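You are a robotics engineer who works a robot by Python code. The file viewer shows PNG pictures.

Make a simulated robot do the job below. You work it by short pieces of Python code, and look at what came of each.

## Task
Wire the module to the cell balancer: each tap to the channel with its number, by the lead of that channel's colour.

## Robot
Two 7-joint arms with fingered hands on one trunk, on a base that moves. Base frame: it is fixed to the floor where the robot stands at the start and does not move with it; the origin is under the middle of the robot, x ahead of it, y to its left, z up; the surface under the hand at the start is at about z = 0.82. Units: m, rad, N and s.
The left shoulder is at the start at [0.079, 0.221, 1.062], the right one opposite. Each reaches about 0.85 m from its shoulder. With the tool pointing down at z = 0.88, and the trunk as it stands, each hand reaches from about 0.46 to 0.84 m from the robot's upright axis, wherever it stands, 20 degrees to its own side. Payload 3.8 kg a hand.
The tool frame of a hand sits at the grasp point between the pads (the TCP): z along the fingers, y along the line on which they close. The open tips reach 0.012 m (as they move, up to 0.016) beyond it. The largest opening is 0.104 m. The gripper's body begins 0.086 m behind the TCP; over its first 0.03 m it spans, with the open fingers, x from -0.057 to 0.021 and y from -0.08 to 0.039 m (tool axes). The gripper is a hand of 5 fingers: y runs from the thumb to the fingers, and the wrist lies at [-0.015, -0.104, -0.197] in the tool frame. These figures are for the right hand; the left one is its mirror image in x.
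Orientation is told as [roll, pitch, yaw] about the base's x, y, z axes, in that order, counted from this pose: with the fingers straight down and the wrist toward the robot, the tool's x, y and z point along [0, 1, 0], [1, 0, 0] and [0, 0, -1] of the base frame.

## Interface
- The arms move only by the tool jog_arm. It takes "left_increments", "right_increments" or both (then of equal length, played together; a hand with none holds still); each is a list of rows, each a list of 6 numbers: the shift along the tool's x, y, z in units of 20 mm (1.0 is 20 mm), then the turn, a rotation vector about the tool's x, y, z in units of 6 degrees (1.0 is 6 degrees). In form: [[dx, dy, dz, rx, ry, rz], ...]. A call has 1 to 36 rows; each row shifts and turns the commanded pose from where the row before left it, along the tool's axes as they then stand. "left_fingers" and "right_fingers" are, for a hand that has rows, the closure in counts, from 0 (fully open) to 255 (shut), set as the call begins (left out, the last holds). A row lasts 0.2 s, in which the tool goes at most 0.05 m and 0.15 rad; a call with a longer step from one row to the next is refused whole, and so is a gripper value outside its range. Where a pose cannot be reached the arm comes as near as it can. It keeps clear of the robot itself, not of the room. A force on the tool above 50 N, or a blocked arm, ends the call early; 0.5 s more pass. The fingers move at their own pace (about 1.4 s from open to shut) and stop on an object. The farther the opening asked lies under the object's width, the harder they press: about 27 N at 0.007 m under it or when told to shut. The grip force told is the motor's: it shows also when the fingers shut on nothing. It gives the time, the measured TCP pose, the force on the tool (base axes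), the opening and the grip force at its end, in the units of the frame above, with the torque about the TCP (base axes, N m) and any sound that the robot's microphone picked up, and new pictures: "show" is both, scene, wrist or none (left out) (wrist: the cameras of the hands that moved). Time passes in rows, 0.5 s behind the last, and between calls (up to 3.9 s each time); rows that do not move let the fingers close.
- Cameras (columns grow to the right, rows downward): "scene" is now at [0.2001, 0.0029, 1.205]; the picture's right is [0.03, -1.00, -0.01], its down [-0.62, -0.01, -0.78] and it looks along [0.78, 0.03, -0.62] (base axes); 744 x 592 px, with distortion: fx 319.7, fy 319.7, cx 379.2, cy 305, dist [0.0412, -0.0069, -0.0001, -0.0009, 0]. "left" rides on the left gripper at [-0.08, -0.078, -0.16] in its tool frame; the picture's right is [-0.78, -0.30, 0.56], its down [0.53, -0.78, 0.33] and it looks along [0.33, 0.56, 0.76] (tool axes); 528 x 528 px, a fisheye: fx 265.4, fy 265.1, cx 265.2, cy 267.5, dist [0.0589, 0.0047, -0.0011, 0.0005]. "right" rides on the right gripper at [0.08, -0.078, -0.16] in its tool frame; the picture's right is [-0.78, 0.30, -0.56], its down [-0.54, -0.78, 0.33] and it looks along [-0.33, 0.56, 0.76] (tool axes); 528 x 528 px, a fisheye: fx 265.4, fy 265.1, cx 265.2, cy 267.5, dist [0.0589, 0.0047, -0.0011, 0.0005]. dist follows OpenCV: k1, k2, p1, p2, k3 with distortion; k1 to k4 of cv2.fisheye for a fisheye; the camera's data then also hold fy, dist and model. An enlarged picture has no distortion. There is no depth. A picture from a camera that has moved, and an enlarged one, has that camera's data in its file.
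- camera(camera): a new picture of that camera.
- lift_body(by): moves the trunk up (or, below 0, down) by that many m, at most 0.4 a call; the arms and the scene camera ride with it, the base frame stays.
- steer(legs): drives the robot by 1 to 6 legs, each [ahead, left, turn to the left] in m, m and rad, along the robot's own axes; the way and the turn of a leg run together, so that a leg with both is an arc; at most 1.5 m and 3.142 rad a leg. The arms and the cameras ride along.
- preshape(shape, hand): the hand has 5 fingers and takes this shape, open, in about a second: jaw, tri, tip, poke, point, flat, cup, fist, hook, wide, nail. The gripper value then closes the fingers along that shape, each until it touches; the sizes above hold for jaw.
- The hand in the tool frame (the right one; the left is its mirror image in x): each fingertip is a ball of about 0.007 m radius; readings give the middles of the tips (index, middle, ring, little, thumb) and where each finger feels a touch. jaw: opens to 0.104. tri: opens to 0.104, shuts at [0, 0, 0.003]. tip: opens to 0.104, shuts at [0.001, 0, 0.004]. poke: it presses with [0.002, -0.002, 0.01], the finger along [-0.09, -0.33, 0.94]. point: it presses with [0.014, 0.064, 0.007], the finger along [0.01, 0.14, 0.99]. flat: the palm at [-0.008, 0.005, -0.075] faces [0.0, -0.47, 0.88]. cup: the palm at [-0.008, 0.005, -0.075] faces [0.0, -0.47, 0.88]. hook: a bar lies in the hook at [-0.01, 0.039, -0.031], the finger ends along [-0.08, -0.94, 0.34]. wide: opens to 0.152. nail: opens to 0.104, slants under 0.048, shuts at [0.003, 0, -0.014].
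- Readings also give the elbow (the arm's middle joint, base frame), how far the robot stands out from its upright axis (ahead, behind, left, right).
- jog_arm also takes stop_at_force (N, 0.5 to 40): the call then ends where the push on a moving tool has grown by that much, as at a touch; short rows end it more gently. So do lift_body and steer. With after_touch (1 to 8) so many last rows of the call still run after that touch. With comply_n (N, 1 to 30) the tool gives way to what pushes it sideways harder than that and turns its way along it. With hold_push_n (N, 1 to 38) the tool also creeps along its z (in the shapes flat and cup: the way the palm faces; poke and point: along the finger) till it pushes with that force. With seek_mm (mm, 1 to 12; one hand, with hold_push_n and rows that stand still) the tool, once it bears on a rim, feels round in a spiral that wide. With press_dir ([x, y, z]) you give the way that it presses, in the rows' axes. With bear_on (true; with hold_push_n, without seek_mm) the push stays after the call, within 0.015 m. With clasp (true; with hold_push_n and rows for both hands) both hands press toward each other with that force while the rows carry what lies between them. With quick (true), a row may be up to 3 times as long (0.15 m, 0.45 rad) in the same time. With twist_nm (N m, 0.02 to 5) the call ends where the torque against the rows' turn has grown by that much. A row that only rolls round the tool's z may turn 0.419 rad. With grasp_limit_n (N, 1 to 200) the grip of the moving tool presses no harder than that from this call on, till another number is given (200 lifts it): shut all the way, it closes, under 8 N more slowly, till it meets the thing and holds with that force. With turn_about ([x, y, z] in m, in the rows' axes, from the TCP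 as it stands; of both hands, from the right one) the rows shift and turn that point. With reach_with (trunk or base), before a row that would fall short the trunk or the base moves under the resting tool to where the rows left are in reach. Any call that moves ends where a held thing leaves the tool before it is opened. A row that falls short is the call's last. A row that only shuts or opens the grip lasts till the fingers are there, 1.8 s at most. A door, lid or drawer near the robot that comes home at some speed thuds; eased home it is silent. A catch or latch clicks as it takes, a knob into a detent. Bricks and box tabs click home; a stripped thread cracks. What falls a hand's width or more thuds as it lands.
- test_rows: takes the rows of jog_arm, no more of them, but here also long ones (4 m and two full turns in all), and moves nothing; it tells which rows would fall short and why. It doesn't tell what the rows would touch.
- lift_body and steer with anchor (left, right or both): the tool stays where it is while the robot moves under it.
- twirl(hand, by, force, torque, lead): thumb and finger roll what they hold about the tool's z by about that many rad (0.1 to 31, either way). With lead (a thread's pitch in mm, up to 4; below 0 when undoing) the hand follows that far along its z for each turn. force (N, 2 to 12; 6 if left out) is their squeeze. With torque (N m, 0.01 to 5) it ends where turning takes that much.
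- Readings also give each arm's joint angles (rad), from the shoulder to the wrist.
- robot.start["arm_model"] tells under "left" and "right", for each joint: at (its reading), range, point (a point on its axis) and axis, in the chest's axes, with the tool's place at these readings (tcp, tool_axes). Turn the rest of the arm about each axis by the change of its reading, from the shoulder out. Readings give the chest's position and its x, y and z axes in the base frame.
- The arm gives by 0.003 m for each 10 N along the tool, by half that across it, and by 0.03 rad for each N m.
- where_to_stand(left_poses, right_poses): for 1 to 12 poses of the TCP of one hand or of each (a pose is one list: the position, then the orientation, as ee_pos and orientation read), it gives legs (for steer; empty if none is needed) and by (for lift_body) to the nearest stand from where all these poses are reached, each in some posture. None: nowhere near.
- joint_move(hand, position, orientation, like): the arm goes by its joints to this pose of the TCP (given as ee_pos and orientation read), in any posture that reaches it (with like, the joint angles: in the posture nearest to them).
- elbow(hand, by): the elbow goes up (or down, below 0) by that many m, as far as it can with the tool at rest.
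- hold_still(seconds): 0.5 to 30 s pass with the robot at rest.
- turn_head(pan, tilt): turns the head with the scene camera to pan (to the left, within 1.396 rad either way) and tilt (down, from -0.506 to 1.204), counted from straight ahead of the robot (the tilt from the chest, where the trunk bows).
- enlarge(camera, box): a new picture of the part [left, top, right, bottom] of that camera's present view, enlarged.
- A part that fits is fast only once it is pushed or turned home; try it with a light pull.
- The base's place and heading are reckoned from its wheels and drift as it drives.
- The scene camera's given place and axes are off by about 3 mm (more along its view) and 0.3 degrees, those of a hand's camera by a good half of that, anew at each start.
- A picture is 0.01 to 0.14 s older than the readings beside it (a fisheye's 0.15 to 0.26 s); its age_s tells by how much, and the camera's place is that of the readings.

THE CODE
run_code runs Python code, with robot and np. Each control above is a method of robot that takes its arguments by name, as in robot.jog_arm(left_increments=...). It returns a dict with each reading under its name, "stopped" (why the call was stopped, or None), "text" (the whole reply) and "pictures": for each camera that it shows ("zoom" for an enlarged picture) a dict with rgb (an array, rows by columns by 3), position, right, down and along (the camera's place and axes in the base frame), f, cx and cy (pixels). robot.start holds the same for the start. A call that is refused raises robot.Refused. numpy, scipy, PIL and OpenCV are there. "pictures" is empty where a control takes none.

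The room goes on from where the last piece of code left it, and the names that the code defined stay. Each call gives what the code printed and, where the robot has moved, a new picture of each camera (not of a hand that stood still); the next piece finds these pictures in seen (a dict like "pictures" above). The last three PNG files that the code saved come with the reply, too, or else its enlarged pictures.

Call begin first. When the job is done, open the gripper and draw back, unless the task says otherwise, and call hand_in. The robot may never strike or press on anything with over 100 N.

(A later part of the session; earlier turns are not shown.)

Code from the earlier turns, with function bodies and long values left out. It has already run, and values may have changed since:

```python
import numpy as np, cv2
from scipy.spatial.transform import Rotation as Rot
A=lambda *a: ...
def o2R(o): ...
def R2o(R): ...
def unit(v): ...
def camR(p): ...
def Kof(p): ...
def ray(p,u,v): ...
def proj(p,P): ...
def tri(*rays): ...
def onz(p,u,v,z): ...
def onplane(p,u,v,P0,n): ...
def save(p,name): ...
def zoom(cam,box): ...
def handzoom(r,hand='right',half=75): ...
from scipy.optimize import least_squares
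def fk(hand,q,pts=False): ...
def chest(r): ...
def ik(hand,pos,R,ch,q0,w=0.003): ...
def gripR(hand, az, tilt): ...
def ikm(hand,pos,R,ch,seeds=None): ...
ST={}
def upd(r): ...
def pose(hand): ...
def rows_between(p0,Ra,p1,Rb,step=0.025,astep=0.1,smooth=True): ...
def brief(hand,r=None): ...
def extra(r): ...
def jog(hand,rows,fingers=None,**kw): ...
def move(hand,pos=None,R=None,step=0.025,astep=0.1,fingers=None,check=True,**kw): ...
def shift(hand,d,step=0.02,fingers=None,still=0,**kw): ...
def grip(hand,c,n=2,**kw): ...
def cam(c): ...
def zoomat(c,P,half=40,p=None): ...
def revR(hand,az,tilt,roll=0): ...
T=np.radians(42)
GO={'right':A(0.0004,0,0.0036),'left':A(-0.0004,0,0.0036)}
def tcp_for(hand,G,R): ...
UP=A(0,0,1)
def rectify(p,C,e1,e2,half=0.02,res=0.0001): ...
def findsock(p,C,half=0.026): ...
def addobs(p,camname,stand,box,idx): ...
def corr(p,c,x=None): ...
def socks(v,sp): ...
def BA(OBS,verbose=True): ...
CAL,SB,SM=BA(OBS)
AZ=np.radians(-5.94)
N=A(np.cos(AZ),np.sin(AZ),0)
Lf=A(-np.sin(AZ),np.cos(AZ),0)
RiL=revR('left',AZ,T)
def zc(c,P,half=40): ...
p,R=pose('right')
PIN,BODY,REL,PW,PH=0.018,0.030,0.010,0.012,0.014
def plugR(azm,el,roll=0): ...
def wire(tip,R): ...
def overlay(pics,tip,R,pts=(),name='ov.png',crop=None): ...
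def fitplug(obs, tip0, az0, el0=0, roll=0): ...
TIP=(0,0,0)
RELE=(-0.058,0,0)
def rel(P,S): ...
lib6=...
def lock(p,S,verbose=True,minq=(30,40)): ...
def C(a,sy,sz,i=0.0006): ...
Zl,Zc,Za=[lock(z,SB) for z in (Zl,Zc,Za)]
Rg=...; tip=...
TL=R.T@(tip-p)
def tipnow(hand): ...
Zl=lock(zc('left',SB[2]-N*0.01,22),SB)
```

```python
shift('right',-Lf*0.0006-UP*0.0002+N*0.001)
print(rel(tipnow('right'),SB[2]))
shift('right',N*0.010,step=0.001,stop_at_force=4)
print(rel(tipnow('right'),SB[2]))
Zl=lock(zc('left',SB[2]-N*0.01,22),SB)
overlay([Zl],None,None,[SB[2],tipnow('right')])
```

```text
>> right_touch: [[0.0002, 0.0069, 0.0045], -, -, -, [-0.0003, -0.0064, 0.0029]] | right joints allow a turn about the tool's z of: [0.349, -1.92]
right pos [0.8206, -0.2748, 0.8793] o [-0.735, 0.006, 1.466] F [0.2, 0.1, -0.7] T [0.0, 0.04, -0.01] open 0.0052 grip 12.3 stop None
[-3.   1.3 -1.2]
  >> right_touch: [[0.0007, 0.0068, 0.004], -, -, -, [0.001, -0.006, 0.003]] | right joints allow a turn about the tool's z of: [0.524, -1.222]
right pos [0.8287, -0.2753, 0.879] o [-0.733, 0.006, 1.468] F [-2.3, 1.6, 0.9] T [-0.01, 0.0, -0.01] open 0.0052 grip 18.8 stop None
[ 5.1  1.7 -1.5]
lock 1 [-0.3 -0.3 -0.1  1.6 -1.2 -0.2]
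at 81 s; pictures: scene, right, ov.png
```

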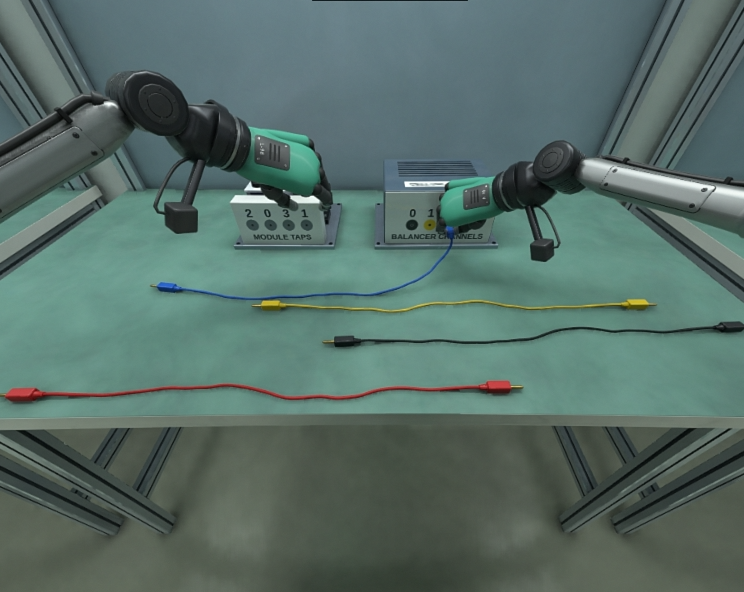

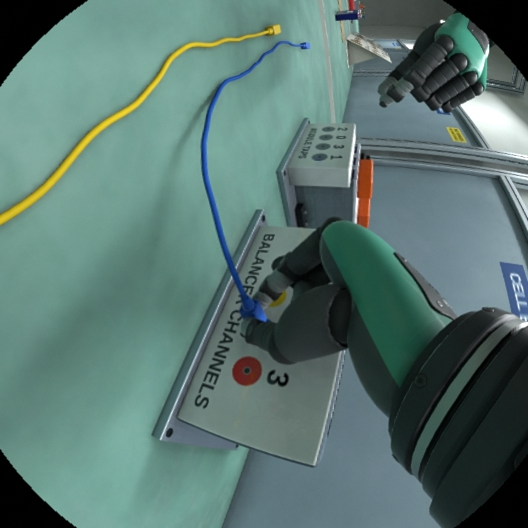

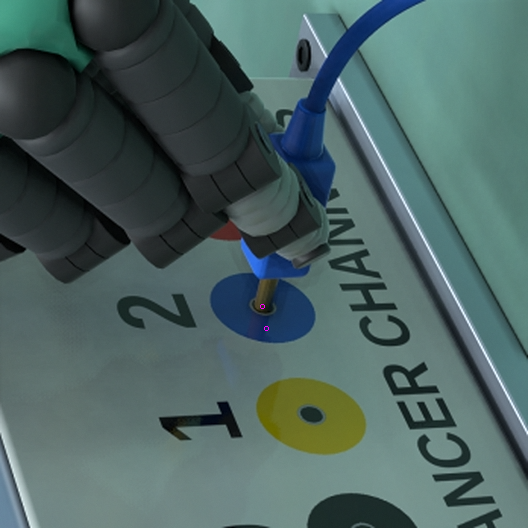

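```python
shift('right',N*0.007+UP*0.0008+Lf*0.0004,step=0.001,stop_at_force=12,still=2)
print(rel(tipnow('right'),SB[2]))
Zl1=lock(zc('left',SB[2]-N*0.01,22),SB)
shift('right',N*0.008,step=0.001,stop_at_force=12,still=2)
print(rel(tipnow('right'),SB[2]),ST['right_fingertips'])
Zl=lock(zc('left',SB[2]-N*0.01,22),SB)
overlay([Zl1,Zl],None,None,[SB[2],tipnow('right')])
```

```text
>> left_mean force: [0.04, -0.34, -0.31] | right_mean force: [-4.62, 0.72, -0.36] | right_touch: [[0.0011, 0.007, 0.0041], -, -, -, [0.0, -0.0061, 0.0025]] | right joints allow a turn about the tool's z of: [0.524, -1.047]
right pos [0.8349, -0.277, 0.8796] o [-0.733, 0.006, 1.468] F [-4.3, 1.1, -0.9] T [-0.01, 0.03, 0.01] open 0.0045 grip 27.4 stop None
[11.4  0.6 -0.9]
lock 1 [-0.2 -0.3 -0.1  1.6 -1.1 -0.2]
  >> left_mean force: [0.23, 0.28, -0.13] | right_mean force: [-8.38, 1.38, 0.02] | right_touch: [[0.001, 0.0072, 0.0035], -, -, -, [0.0003, -0.0058, 0.0029]] | right joints allow a turn about the tool's z of: [0.524, -0.698] | heard: snap
right pos [0.8422, -0.2772, 0.8803] o [-0.732, 0.007, 1.469] F [-7.5, 1.5, -2.1] T [0.01, 0.06, 0.04] open 0.0046 grip 26.8 stop None
[18.7  1.2 -0.3] [[0.0008, 0.0113, 0.0042], [-0.0078, -0.0022, -0.0588], [-0.0256, -0.005, -0.0655], [-0.0381, -0.0062, -0.071], [0.0003, -0.0108, 0.0031]]
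lock 1 [ 0.  -0.4 -0.1  2.   0.1 -0. ]
at 85 s; pictures: scene, right, ov.png
```

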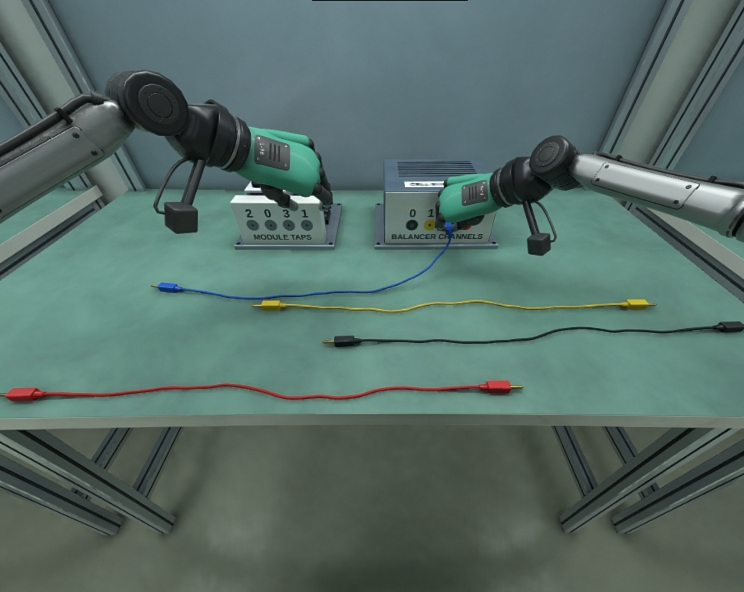

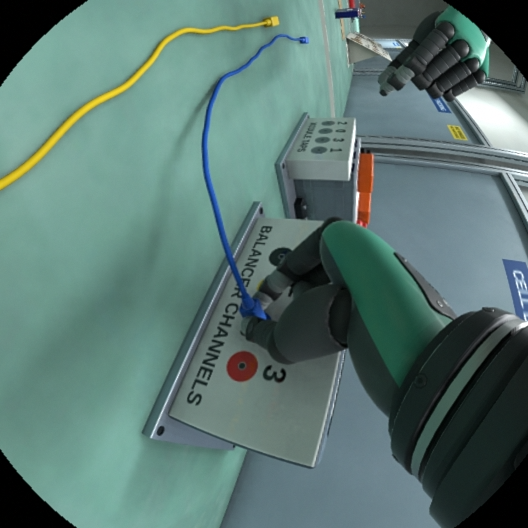

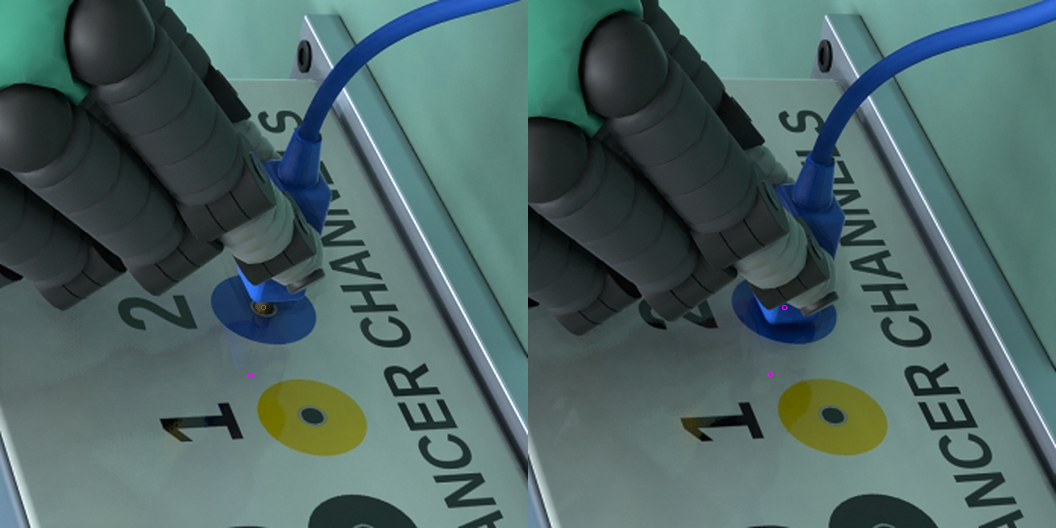

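```python
shift('right',N*0.0015,step=0.0005,stop_at_force=6,still=2); print(rel(tipnow('right'),SB[2]))
for i in range(8):
    shift('right',-N*0.001,step=0.001,still=2); f=np.array(ST['right_mean force'])@N; print(rel(tipnow('right'),SB[2]),round(f,2))
    if f>1.5: break
```

```text
>> left_mean force: [0.27, -0.27, 0.27] | right_mean force: [-10.21, 0.47, -0.54] | right_touch: [[0.0011, 0.0065, 0.0041], -, -, -, [0.001, -0.006, 0.0025]] | right joints allow a turn about the tool's z of: [0.524, -0.698]
right pos [0.8425, -0.277, 0.8802] o [-0.732, 0.009, 1.469] F [-10.3, 1.0, -0.1] T [-0.02, 0.07, 0.01] open 0.0046 grip 26.8 stop None
[19.   1.4 -0.4]
  >> left_mean force: [-0.18, 0.09, -0.04] | right_mean force: [-9.92, -0.63, -0.57] | right_touch: [[0.0013, 0.0072, 0.0039], -, -, -, [0.0014, -0.0053, 0.0032]] | right joints allow a turn about the tool's z of: [0.524, -0.698]
right pos [0.8424, -0.277, 0.8801] o [-0.732, 0.009, 1.469] F [-10.4, 0.5, -0.3] T [0.01, 0.05, 0.02] open 0.0045 grip 27.2 stop None
[18.9  1.4 -0.5] -9.8
  >> left_mean force: [-0.28, 0.54, -0.12] | right_mean force: [-9.46, 0.09, -0.66] | right_touch: [[0.001, 0.0064, 0.004], -, -, -, [0.0008, -0.0064, 0.003]] | right joints allow a turn about the tool's z of: [0.524, -0.698]
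right pos [0.8423, -0.277, 0.88] o [-0.732, 0.007, 1.469] F [-8.2, -0.1, -0.3] T [0.0, 0.03, 0.0] open 0.0045 grip 27.2 stop None
[18.8  1.4 -0.6] -9.42
  >> left_mean force: [-0.15, -0.47, -0.49] | right_mean force: [-7.07, -0.58, -0.49] | right_touch: [[0.0012, 0.007, 0.0038], -, -, -, [-0.0005, -0.0059, 0.0032]] | right joints allow a turn about the tool's z of: [0.524, -0.873]
right pos [0.842, -0.2772, 0.8798] o [-0.731, 0.007, 1.467] F [-6.8, -0.3, 0.4] T [0.05, 0.0, 0.0] open 0.0043 grip 26.9 stop None
[18.5  1.1 -0.8] -6.97
  >> left_mean force: [-0.17, -0.2, -0.23] | right_mean force: [-4.72, -0.4, -0.31] | right_touch: [[0.0017, 0.0067, 0.0041], -, -, -, [-0.0003, -0.006, 0.003]] | right joints allow a turn about the tool's z of: [0.524, -0.873]
right pos [0.8417, -0.2783, 0.8805] o [-0.734, 0.007, 1.468] F [-4.8, -0.6, -0.3] T [0.0, 0.02, -0.02] open 0.0042 grip 27.1 stop None
[18.3  0.   0. ] -4.65
  >> left_mean force: [0.77, 0.26, 0.09] | right_mean force: [-2.19, -0.26, -0.2] | right_touch: [[0.0003, 0.0071, 0.0046], -, -, -, [0.0002, -0.0053, 0.0028]] | right joints allow a turn about the tool's z of: [0.524, -0.873]
right pos [0.8414, -0.2785, 0.8804] o [-0.735, 0.007, 1.467] F [-2.1, -0.9, 0.3] T [-0.02, -0.01, -0.03] open 0.0043 grip 27.1 stop None
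[18.1 -0.2 -0.1] -2.15
  >> left_mean force: [0.13, -0.02, 0.37] | right_mean force: [-0.45, -0.52, -0.2] | right_touch: [[-0.0002, 0.0065, 0.0039], -, -, -, [-0.0012, -0.0062, 0.0034]] | right joints allow a turn about the tool's z of: [0.524, -0.873]
right pos [0.8408, -0.2797, 0.8789] o [-0.735, 0.007, 1.467] F [0.1, 0.9, 0.4] T [-0.02, -0.01, -0.04] open 0.0045 grip 12.1 stop None
[17.6 -1.5 -1.6] -0.39
  >> left_mean force: [-0.09, -0.16, -0.12] | right_mean force: [1.19, -0.48, -0.03] | right_touch: [[0.0013, 0.0068, 0.0042], -, -, -, [-0.0015, -0.006, 0.0037]] | right joints allow a turn about the tool's z of: [0.524, -0.873]
right pos [0.8391, -0.2785, 0.8791] o [-0.734, 0.008, 1.466] F [-0.4, 0.0, -1.4] T [-0.03, 0.06, -0.01] open 0.0046 grip 12.1 stop None
[15.8 -0.5 -1.4] 1.23
  >> left_mean force: [-0.27, -0.01, 0.04] | right_mean force: [3.22, 0.45, -0.02] | right_touch: [[0.0008, 0.0063, 0.0039], -, -, -, [0.0001, -0.0061, 0.003]] | right joints allow a turn about the tool's z of: [0.524, -0.873]
right pos [0.8391, -0.2782, 0.8791] o [-0.735, 0.007, 1.468] F [2.3, 0.4, 0.3] T [-0.02, -0.01, 0.03] open 0.0041 grip 26.7 stop None
[15.8 -0.1 -1.4] 3.16
at 94 s; pictures: scene
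```

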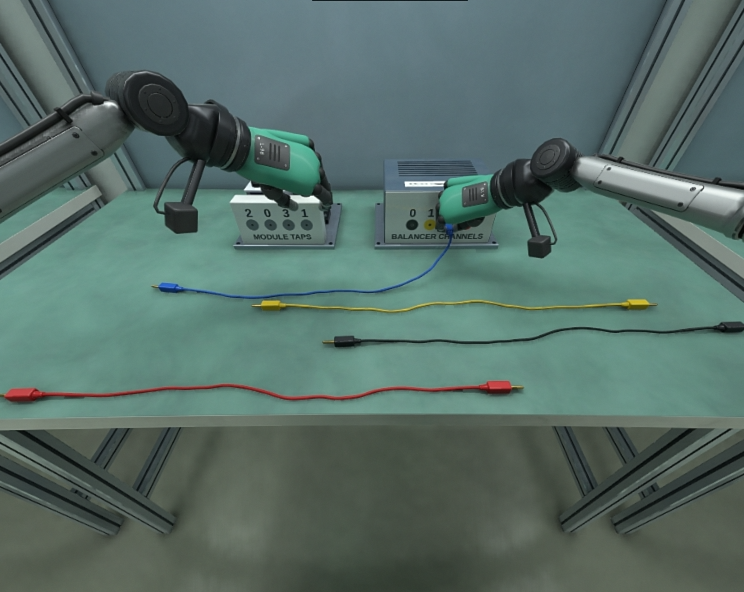

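```python
shift('right',N*0.005,step=0.001,stop_at_force=10,still=2); print(rel(tipnow('right'),SB[2]))
shift('right',-N*0.0012,step=0.001,still=2)
grip('right',200,n=4)
p,R=pose('right')
shift('right',UP*0.016-N*0.008,step=0.004)
shift('right',UP*0.05-N*0.04,step=0.012)
Zl=lock(zc('left',SB[2]-N*0.015,22),SB); Za=lock(zc('scene',SB[2]-N*0.015,25),SB)
overlay([Zl,Za],SB[2]+N*0.018,plugR(AZ,0))
```

```text
>> left_mean force: [-0.21, 0.26, -0.46] | right_mean force: [-4.18, 0.63, 0.83] | right_touch: [[0.0011, 0.007, 0.0041], -, -, -, [0.0006, -0.0053, 0.0035]] | right joints allow a turn about the tool's z of: [0.524, -0.873]
right pos [0.8407, -0.2775, 0.8798] o [-0.733, 0.007, 1.471] F [-4.2, 1.0, 1.4] T [-0.01, 0.0, 0.09] open 0.0044 grip 27.1 stop None
[17.3  0.8 -0.7]
  >> left_mean force: [0.19, -0.02, 0.04] | right_mean force: [-3.38, 0.73, 0.43] | right_touch: [[0.0008, 0.0072, 0.005], -, -, -, [0.0013, -0.0064, 0.0037]] | right joints allow a turn about the tool's z of: [0.524, -0.873]
right pos [0.8406, -0.2774, 0.8797] o [-0.736, 0.01, 1.472] F [-3.3, 0.8, 0.8] T [0.06, 0.01, 0.09] open 0.0041 grip 27.0 stop None
  >> left_mean force: [-0.09, -0.1, -0.05] | right_mean force: [-1.03, 0.14, 0.28] | right joints allow a turn about the tool's z of: [0.524, -0.873]
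right pos [0.8412, -0.279, 0.8799] o [-0.734, 0.007, 1.468] F [0.3, 0.5, -0.5] T [0.03, 0.01, 0.01] open 0.0241 grip 0.1 stop None
  tips [-0.0002, 0.0184, 0.0041] [-0.0005, -0.0195, 0.0024]
  >> right joints allow a turn about the tool's z of: [0.524, -1.047]
right pos [0.8348, -0.2762, 0.896] o [-0.734, 0.007, 1.468] F [-0.4, 0.4, 1.2] T [0.04, -0.01, -0.01] open 0.0241 grip 0.0 stop None
  >> right joints allow a turn about the tool's z of: [0.349, -2.094]
right pos [0.7941, -0.2748, 0.9459] o [-0.734, 0.007, 1.466] F [0.0, -1.2, 0.1] T [0.0, -0.01, -0.01] open 0.0241 grip 0.2 stop None
lock 2 [ 0.5 -0.4  0.3 -0.3  3.2  0.7]
lock 2 [-0.  -0.   0.  -0.1 -0.2  0. ]
at 102 s; pictures: scene, right, ov.png
```

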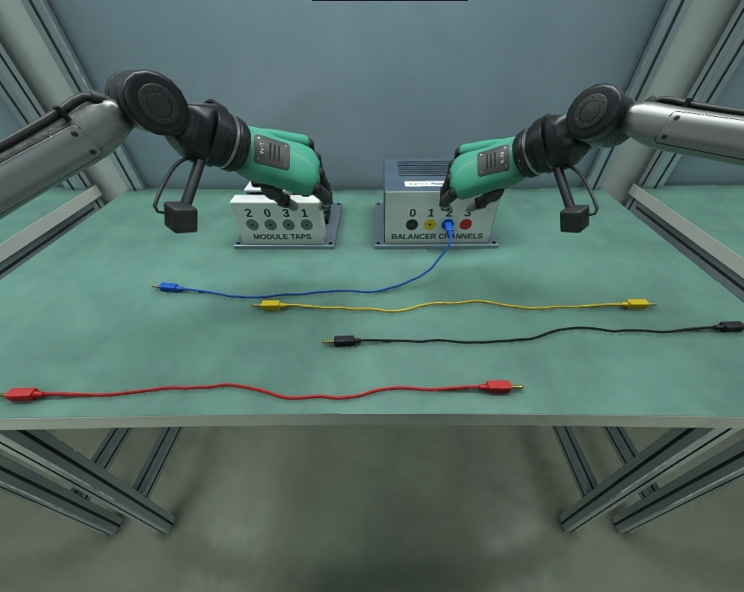

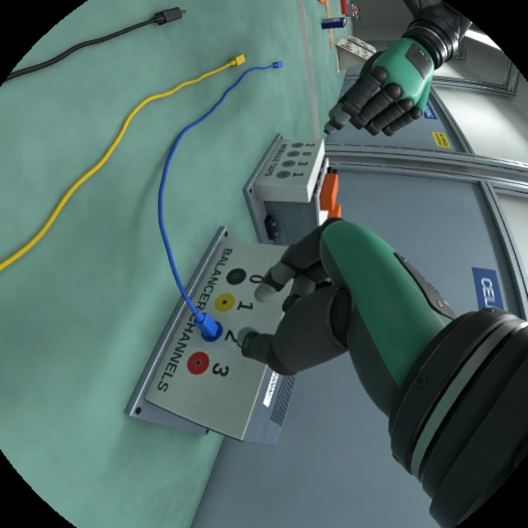

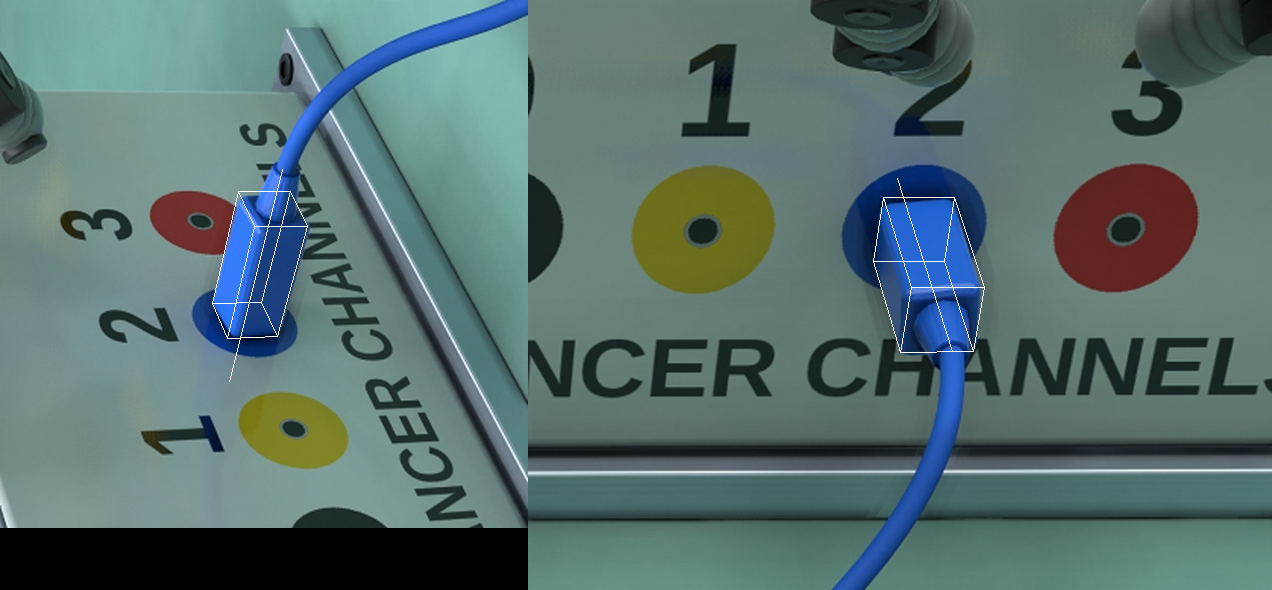

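```python
P=onz(corr(seen['scene'],'scene'),168,287,0.826); print(P)
Za=zc('scene',P,22); Zc=zc('right',P,20)
```

```text
[0.7779 0.2454 0.826 ]
at 102 s; pictures: 164_zoom.png, 166_zoom.png
```

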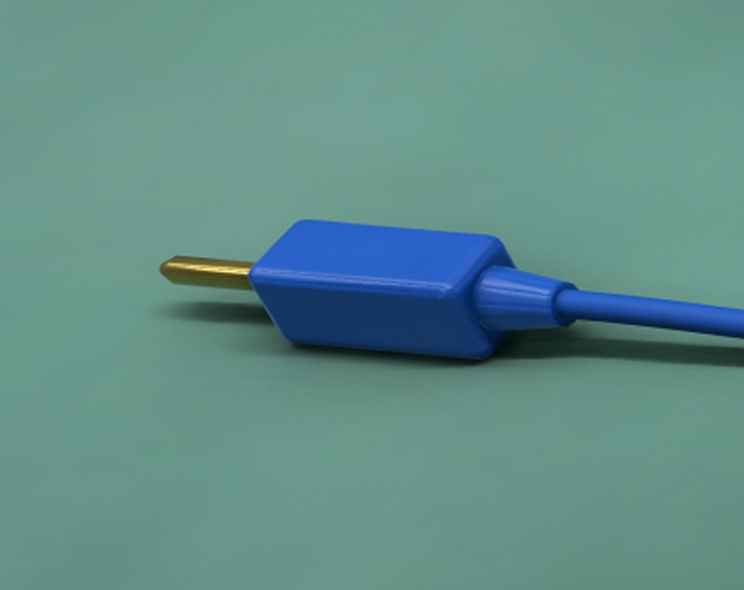

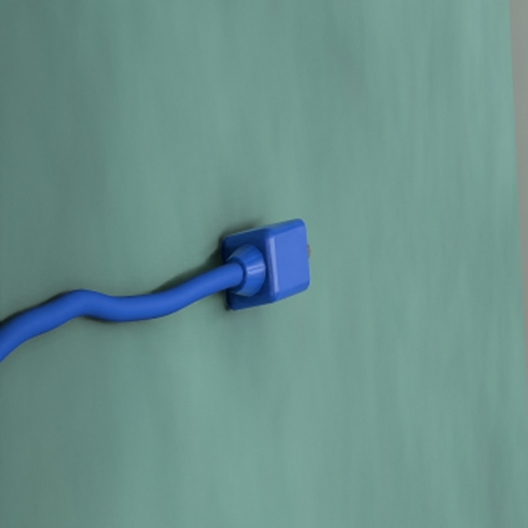

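```python
lib7=r'''
ZT=0.8265
def plugon(Z,tipuv,reluv):
    a=onz(Z,*tipuv,ZT); b=onz(Z,*reluv,ZT); d=unit(a-b); L=np.linalg.norm(a-b); mid=(a+b)/2
    tip=mid+d*0.029; azm=np.arctan2(d[1],d[0]); print('plug tip',tip,'az',np.degrees(azm).round(1),'len',round(L*1000,1)); return tip,azm
def dirv(a): return A(np.cos(a),np.sin(a),0)
def Gnow(hand): p,R=pose(hand); return p+R@GO[hand]
def descend(hand,tip,azm,back=0.0375,fingers=180):
    Rp=revR(hand,azm,T); G=tip-dirv(azm)*back
    move(hand,tcp_for(hand,G+UP*0.014,Rp),Rp,step=0.015,fingers=fingers)
    e=G-Gnow(hand); shift(hand,[e[0]*0.7,e[1]*0.7,-0.005],step=0.003,stop_at_force=4)
    e=G-Gnow(hand); shift(hand,[e[0]*0.7,e[1]*0.7,-0.014],step=0.002,stop_at_force=2.5)
    e=Gnow(hand)-G; d=dirv(azm); print('G off: along',round(e@d*1000,1),'left',round(e@np.cross(UP,d)*1000,1),'z',Gnow(hand)[2])
    return G
'''
open('lib7.py','w').write(lib7); exec(lib7)
print(tri(ray(Za,566,304),ray(Zc,240,272)))
tip,azm=plugon(Za,(160,268),(566,304))
Rp=revR('left',azm,T)
move('left',tcp_for('left',tip-dirv(azm)*0.0375+UP*0.09,Rp),Rp,fingers=180)
print(ST['left_joint angles'])
move('left',tcp_for('left',tip-dirv(azm)*0.0375+UP*0.03,Rp),Rp,fingers=180)
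Zl=zc('left',tip-dirv(azm)*0.03,45); Za2=zc('scene',tip-dirv(azm)*0.03+UP*0.01,28)
overlay([Zl,Za2],tip,plugR(azm,0))
```

```text
(array([0.768 , 0.2166, 0.8295]), array([0.0013, 0.0013]))
plug tip [0.7835 0.2747 0.8265] az 76.4 len 58.5
  >> left joints allow a turn about the tool's z of: [1.92, -1.222]
  moved left [0.7767 0.2355 0.9197] err mm [ 2.5 -0.7  0.3] deg [0.  0.1 0.1] F [0.7, -0.2, 0.0] 
[1.567, 0.995, -1.211, 1.73, 0.564, -1.456, 0.29]
  >> left joints allow a turn about the tool's z of: [2.094, -2.443]
  moved left [0.7744 0.2382 0.8618] err mm [0.2 2.  2.4] deg [ 0.1 -0.4 -0.6] F [0.2, -0.4, -0.1]
at 108 s; pictures: scene, left, ov.png
```

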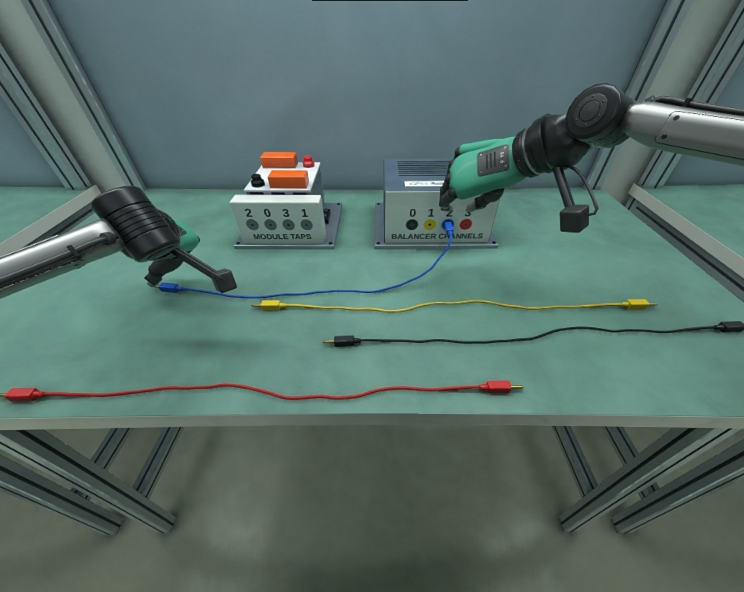

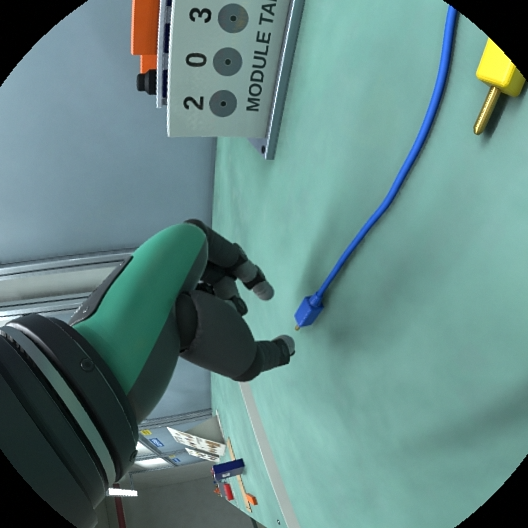

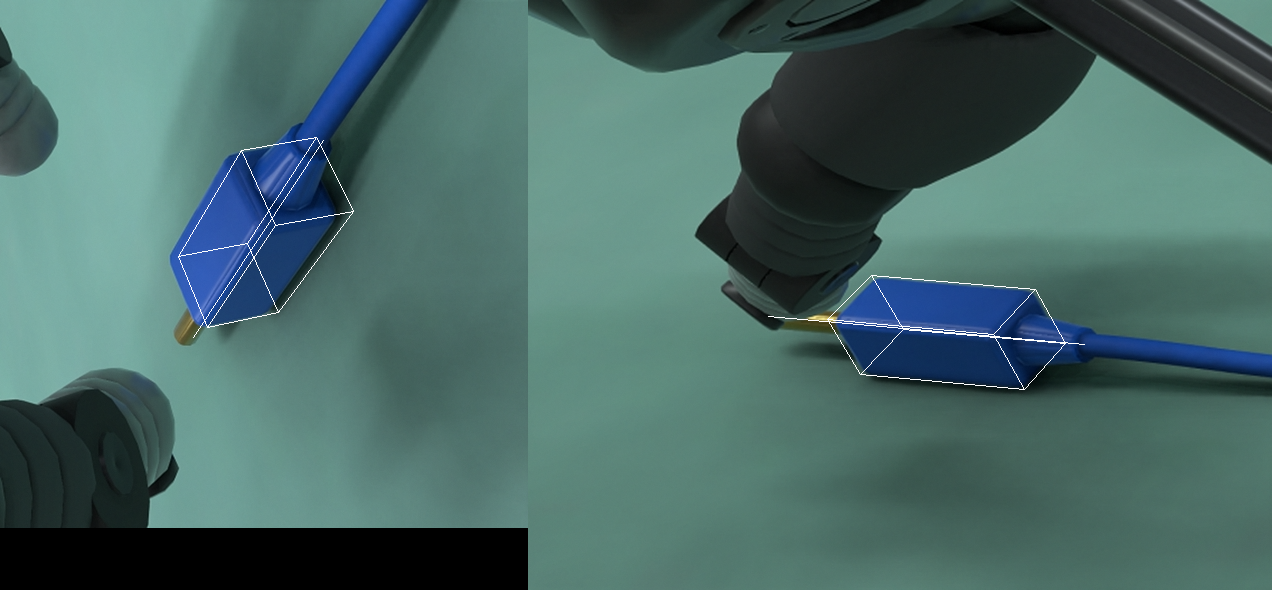

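```python
def extra(r):
    import re
    out=[l for l in r['text'].split('\n') if l.startswith('heard') or 'stopp' in l or 'short' in l or 'left the' in l or 'slip' in l]
    if r.get('stopped'): out.append('STOP '+str(r['stopped']))
    if out: print('  >>',' | '.join(out))
G=descend('left',tip,azm); print(ST.get('left_touch'))
Zl0=zc('left',G,45)
shift('left',UP*0.001)
grip('left',255,n=5); print(ST.get('left_touch'))
Zl1=zc('left',G,45)
shift('left',UP*0.016,step=0.004)
shift('left',UP*0.04-dirv(azm)*0.012,step=0.01,still=2); print(ST.get('left_touch'))
Zl=zc('left',Gnow('left'),45); Za=zc('scene',Gnow('left'),22)
overlay([Zl0,Zl1,Zl],None,None,name='a.png'); save(Za,'b.png')
```

```text
moved left [0.7725 0.2341 0.8427] err mm [-1.7 -2.1 -0.7] deg [ 0.2  0.2 -0.1] F [0.3, 0.0, -0.4] 
left pos [0.7751, 0.2359, 0.838] o [0.736, 0.005, -0.239] F [-0.6, 0.8, 0.3] T [0.04, 0.04, 0.01] open 0.0294 grip 0.0 stop None
  >> stopped in row 7 (left hand): the force on the tool changed by as much as was asked; the commanded pose now lies on the row's line, as far along as the tool got | STOP stopped in row 7 (left hand): the force on the tool changed by as much as was asked; the commanded pose now lies on the row's line, as far along as the tool got
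left pos [0.774, 0.2358, 0.8316] o [0.736, 0.005, -0.239] F [-0.6, -0.8, -0.4] T [0.02, -0.04, 0.0] open 0.0294 grip 0.0 stop stopped in row 7 (left hand): the force on the tool changed by as much as was asked; the commanded pose now lies on the row's line, as far along as the tool got
G off: along -0.4 left 0.1 z 0.8286633299847728
None
left pos [0.7741, 0.236, 0.8317] o [0.736, 0.005, -0.237] F [-0.3, -0.2, 0.4] T [-0.01, 0.05, 0.01] open 0.0294 grip 0.1 stop None
left pos [0.7744, 0.2359, 0.8321] o [0.736, 0.005, -0.237] F [-0.3, -0.1, 1.1] T [0.01, -0.01, 0.02] open 0.0062 grip 26.9 stop None
  tips [-0.001, 0.0109, 0.0042] [0.001, -0.0095, 0.0028]
[[0.0001, 0.0071, 0.0042], None, None, None, [0.001, -0.0063, 0.0031]]
left pos [0.7737, 0.2363, 0.8484] o [0.736, 0.005, -0.237] F [0.6, -0.1, 0.1] T [-0.02, -0.02, -0.01] open 0.0062 grip 26.5 stop None
left pos [0.7721, 0.2252, 0.8871] o [0.736, 0.005, -0.237] F [0.6, -0.5, 0.5] T [0.03, 0.0, 0.02] open 0.0063 grip 26.8 stop None
[[-0.0019, 0.0075, 0.0044], None, None, None, [-0.0024, -0.0059, 0.0038]]
at 118 s; pictures: scene, left, a.png, b.png
```

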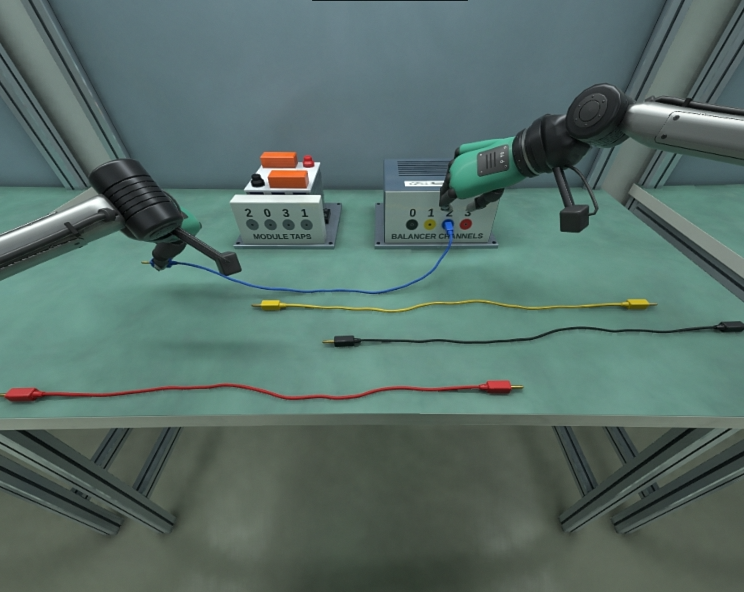

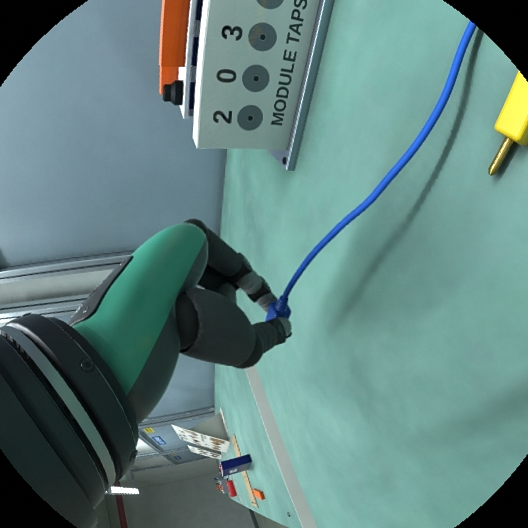

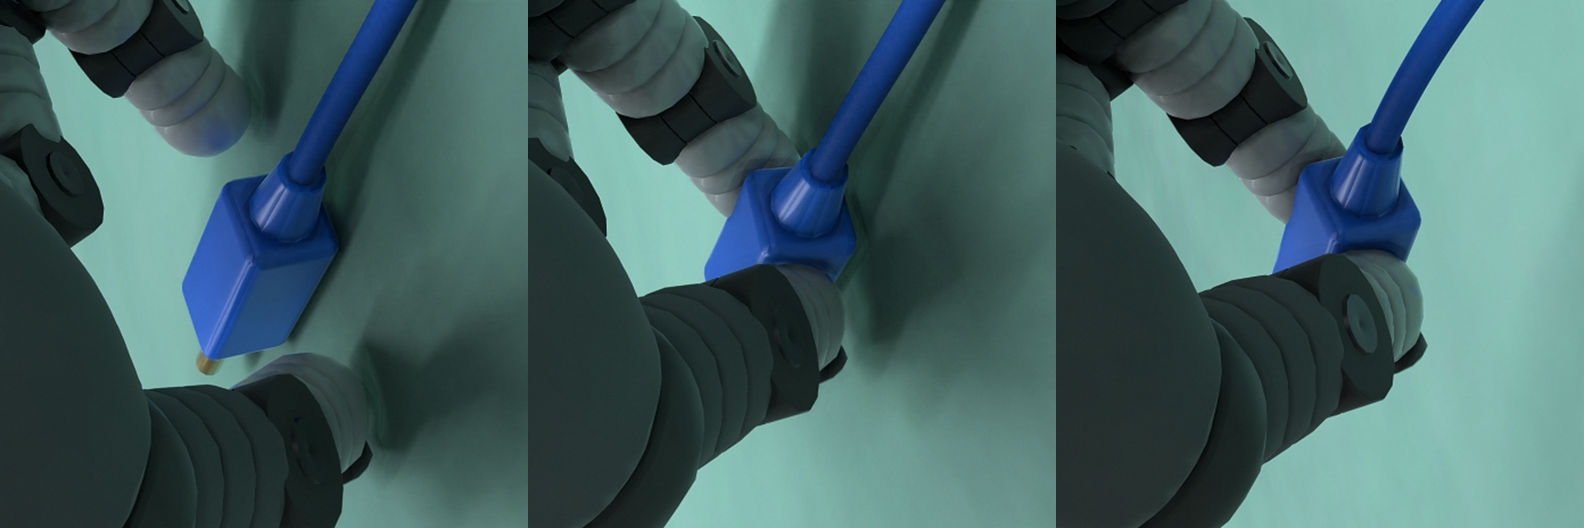

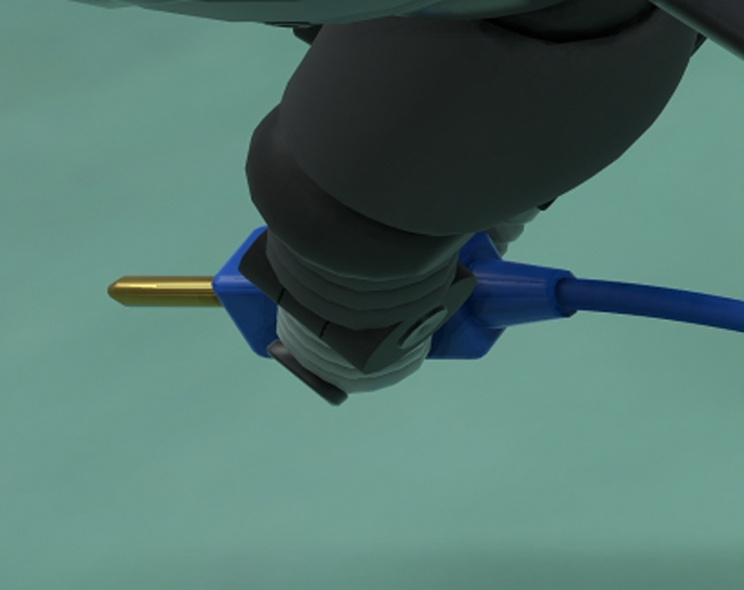

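```python
def carry(z,hand):
    p0,Ra=z['poses'][hand]; p1,Rb=pose(hand); M=Rb@Ra.T; q=dict(z)
    q['position']=p1+M@(z['position']-p0); q['right'],q['down'],q['along']=[M@np.array(z[k]) for k in ('right','down','along')]
    q['poses']=dict(z['poses']); q['poses'][hand]=(p1,Rb); return q
Zside=Za
S=SM[0]
move('left',tcp_for('left',S-N*0.062+UP*0.002,RiL),RiL,step=0.012,astep=0.07)
print(ST['left_joint angles'])
p,R=pose('left')
Zr=lock(zc('right',p+N*0.02,24),SM); Zl=lock(zc('left',p,45),SM); Za=lock(zc('scene',p+N*0.01,22),SM)
```

```text
moved left [0.8367 0.1166 0.8806] err mm [0.1 1.1 0.4] deg [-0.4  0.1  0.4] F [-0.5, -0.1, 0.0] 
[1.47, 0.89, -1.1, 1.258, 1.857, -0.904, -1.679]
lock: no socket
lock 1 [ 0.7 -0.4  0.1  1.3  2.1 -0.3]
lock: no socket
at 124 s; pictures: scene, left, 194_zoom.png, 196_zoom.png, 198_zoom.png
```

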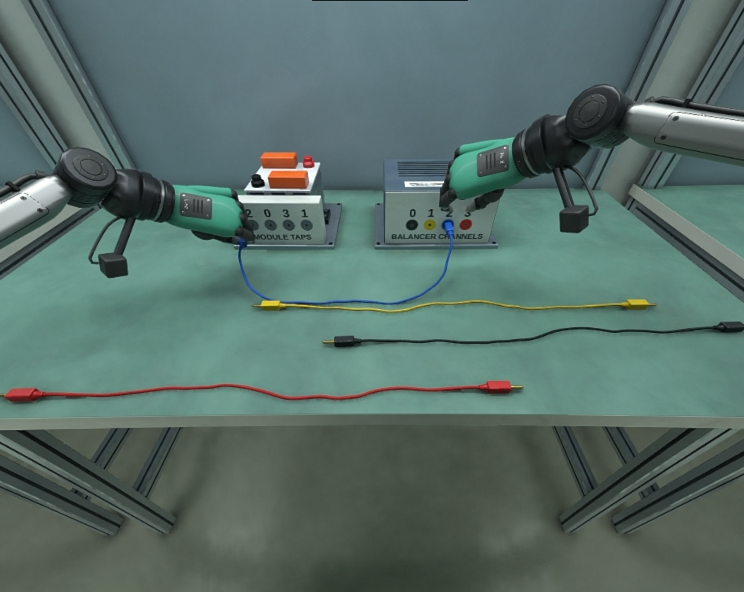

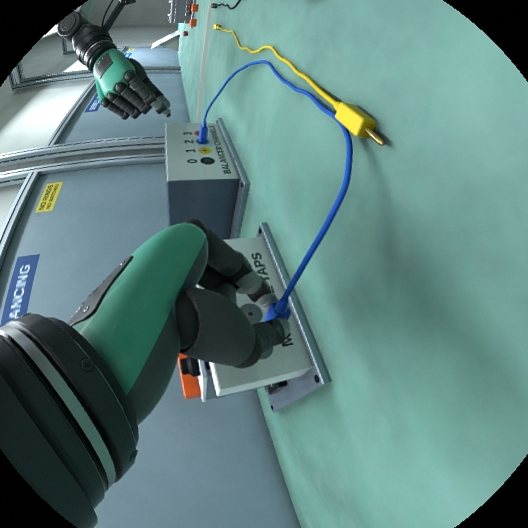

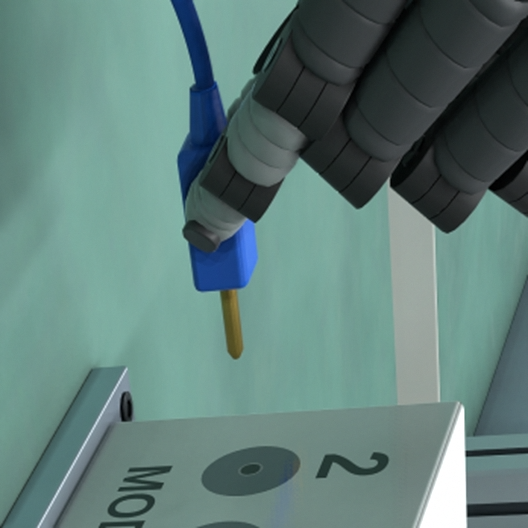

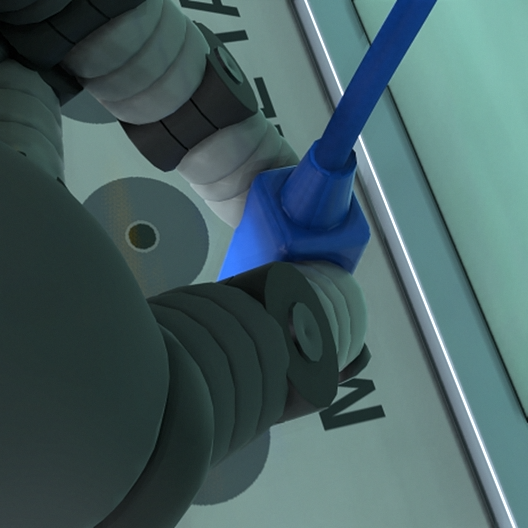

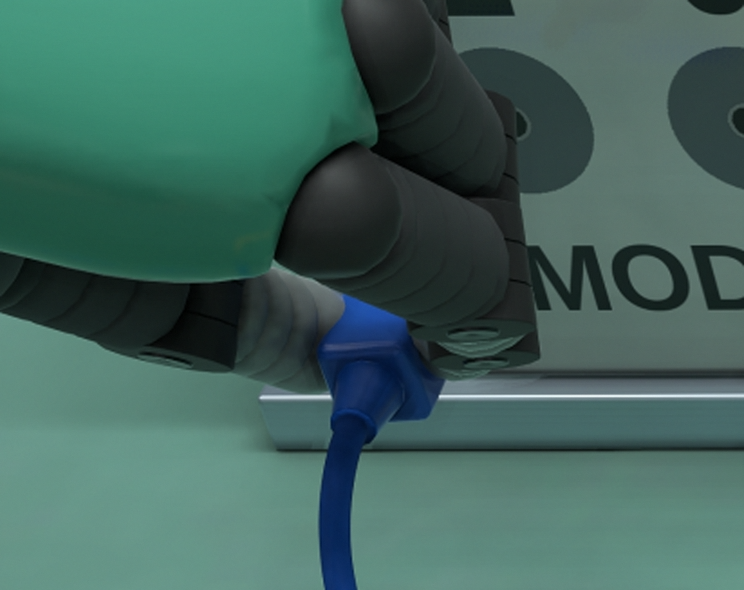

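```python
print(proj(Zr,SM[0]),findsock(Zr,SM[0]))
Zr=lock(Zr,SM,minq=(18,35)); Zs=carry(Zside,'left')
tip,Rg=fitplug([(Zr,TIP,(236,358)),(Zr,RELE,(204,89)),(Zl,RELE,(333,155)),(Za,RELE,(353,424)),(Zs,TIP,(108,291)),(Zs,RELE,(566,295))],S-N*0.025,AZ)
print(rel(tip,S), rel(tip,Gnow('left')))
overlay([Zr,Zl,Za],tip,Rg,SM)
```

```text
[247.3199 465.7794] (array([250.0082, 470.0396]), 24.757503509521484, 92.94690704345703)
lock 1 [-0.2 -0.2 -0.1  1.3 -0.8 -0.6]
fit tip [0.8757 0.1157 0.8733] az 0.4 el -1.2 res [-1.1 -1.8 -1.   1.8  0.6 -2.6 -2.1  4.9  0.1 -0.7 -4.6 -3.6]
[-25.3   4.3  -2. ] [36.7  3.2 -4.3]
at 124 s; pictures: ov.png
```

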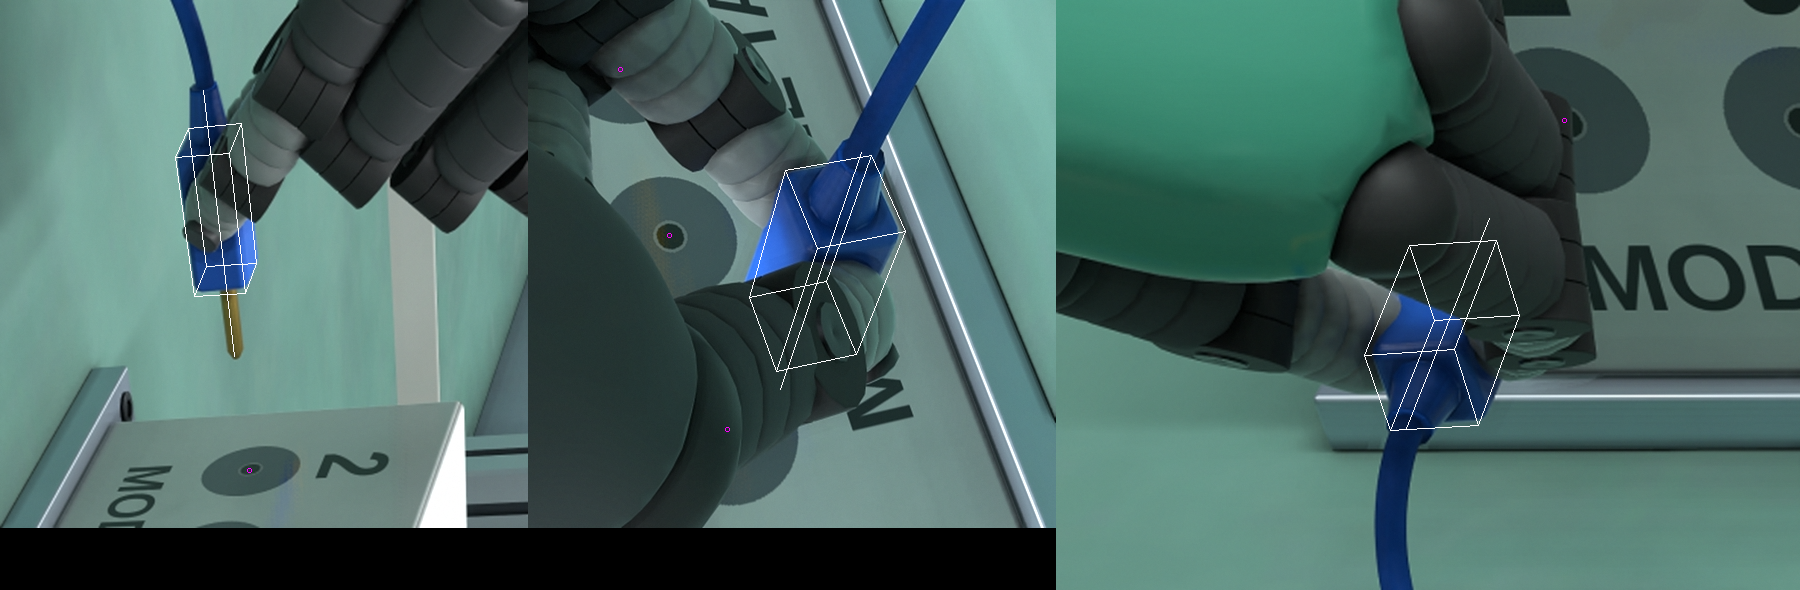

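```python
lib8=r'''
HELD={}
def sethold(hand,tip,Rg):
    p,R=pose(hand); HELD[hand]=(R.T@(tip-p),R.T@Rg)
def held(hand):
    p,R=pose(hand); return p+R@HELD[hand][0],R@HELD[hand][1]
def qshift(hand,d,step=0.002,still=0,**kw):
    p0,Ra=pose(hand); rows=rows_between(p0,Ra,p0+np.array(d,float),Ra,step,smooth=False)+[[0]*6]*still
    return jog(hand,rows,**kw)
def align(hand,S,standoff,roll=0):
    p,R=pose(hand); tip,Rg=held(hand); a=Rg[:,0]; ax=np.cross(a,N)
    M=Rot.from_rotvec(N*roll).as_matrix()@Rot.from_rotvec(unit(ax)*np.arcsin(np.linalg.norm(ax))).as_matrix(); R2=M@R
    move(hand,S-N*standoff-R2@HELD[hand][0],R2,step=0.005,astep=0.04)
    tip,Rg=held(hand); print('tip',rel(tip,S),'axis off deg',np.degrees(A(Rg[:,0]@Lf,Rg[2,0])).round(1))
def creep(hand,S,to,step=0.003,lim=3,gain=0.7):
    for i in range(20):
        e=rel(held(hand)[0],S)/1000; rem=to-e[0]
        if rem<0.0006: break
        r=qshift(hand,N*min(step,rem)-gain*(Lf*e[1]+UP*e[2]),step=0.002,stop_at_force=lim)
        print('  creep',rel(held(hand)[0],S),r[hand+'_wrist_force'])
        if r['stopped']: break
def Fm(hand): f=np.array(ST.get(hand+'_mean force',ST[hand+'_wrist_force'])); return A(f@N,f@Lf,f[2]).round(1)
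'''
open('lib8.py','w').write(lib8); exec(lib8)
sethold('left',tip,Rg)
align('left',S,0.018)
creep('left',S,-0.004)
Zr=lock(zc('right',S-N*0.012,20),SM,minq=(18,35))
overlay([Zr],None,None,[S,held('left')[0]])
```

```text
moved left [0.8439 0.1151 0.8824] err mm [ 0.2 -0.8  0.6] deg [-0.1  0.  -0.1] F [-0.7, -0.6, 1.3] 
tip [-17.7  -0.9   0.6] axis off deg [-0.1 -0. ]
  creep [-14.3  -1.    0.1] [0.3, -0.2, -0.5]
  creep [-12.    0.2   1.1] [-0.1, -0.5, -1.2]
  creep [-10.3  -0.1  -1.2] [-1.4, 0.2, 0.0]
  creep [-6.4 -0.4 -0.3] [0.0, -0.2, 0.2]
  creep [-4.4  1.3  0.9] [-0.7, 1.0, 0.0]
lock 3 [-0.  -0.6 -0.2  2.7 -0.2 -0.2]
at 130 s; pictures: scene, left, ov.png
```

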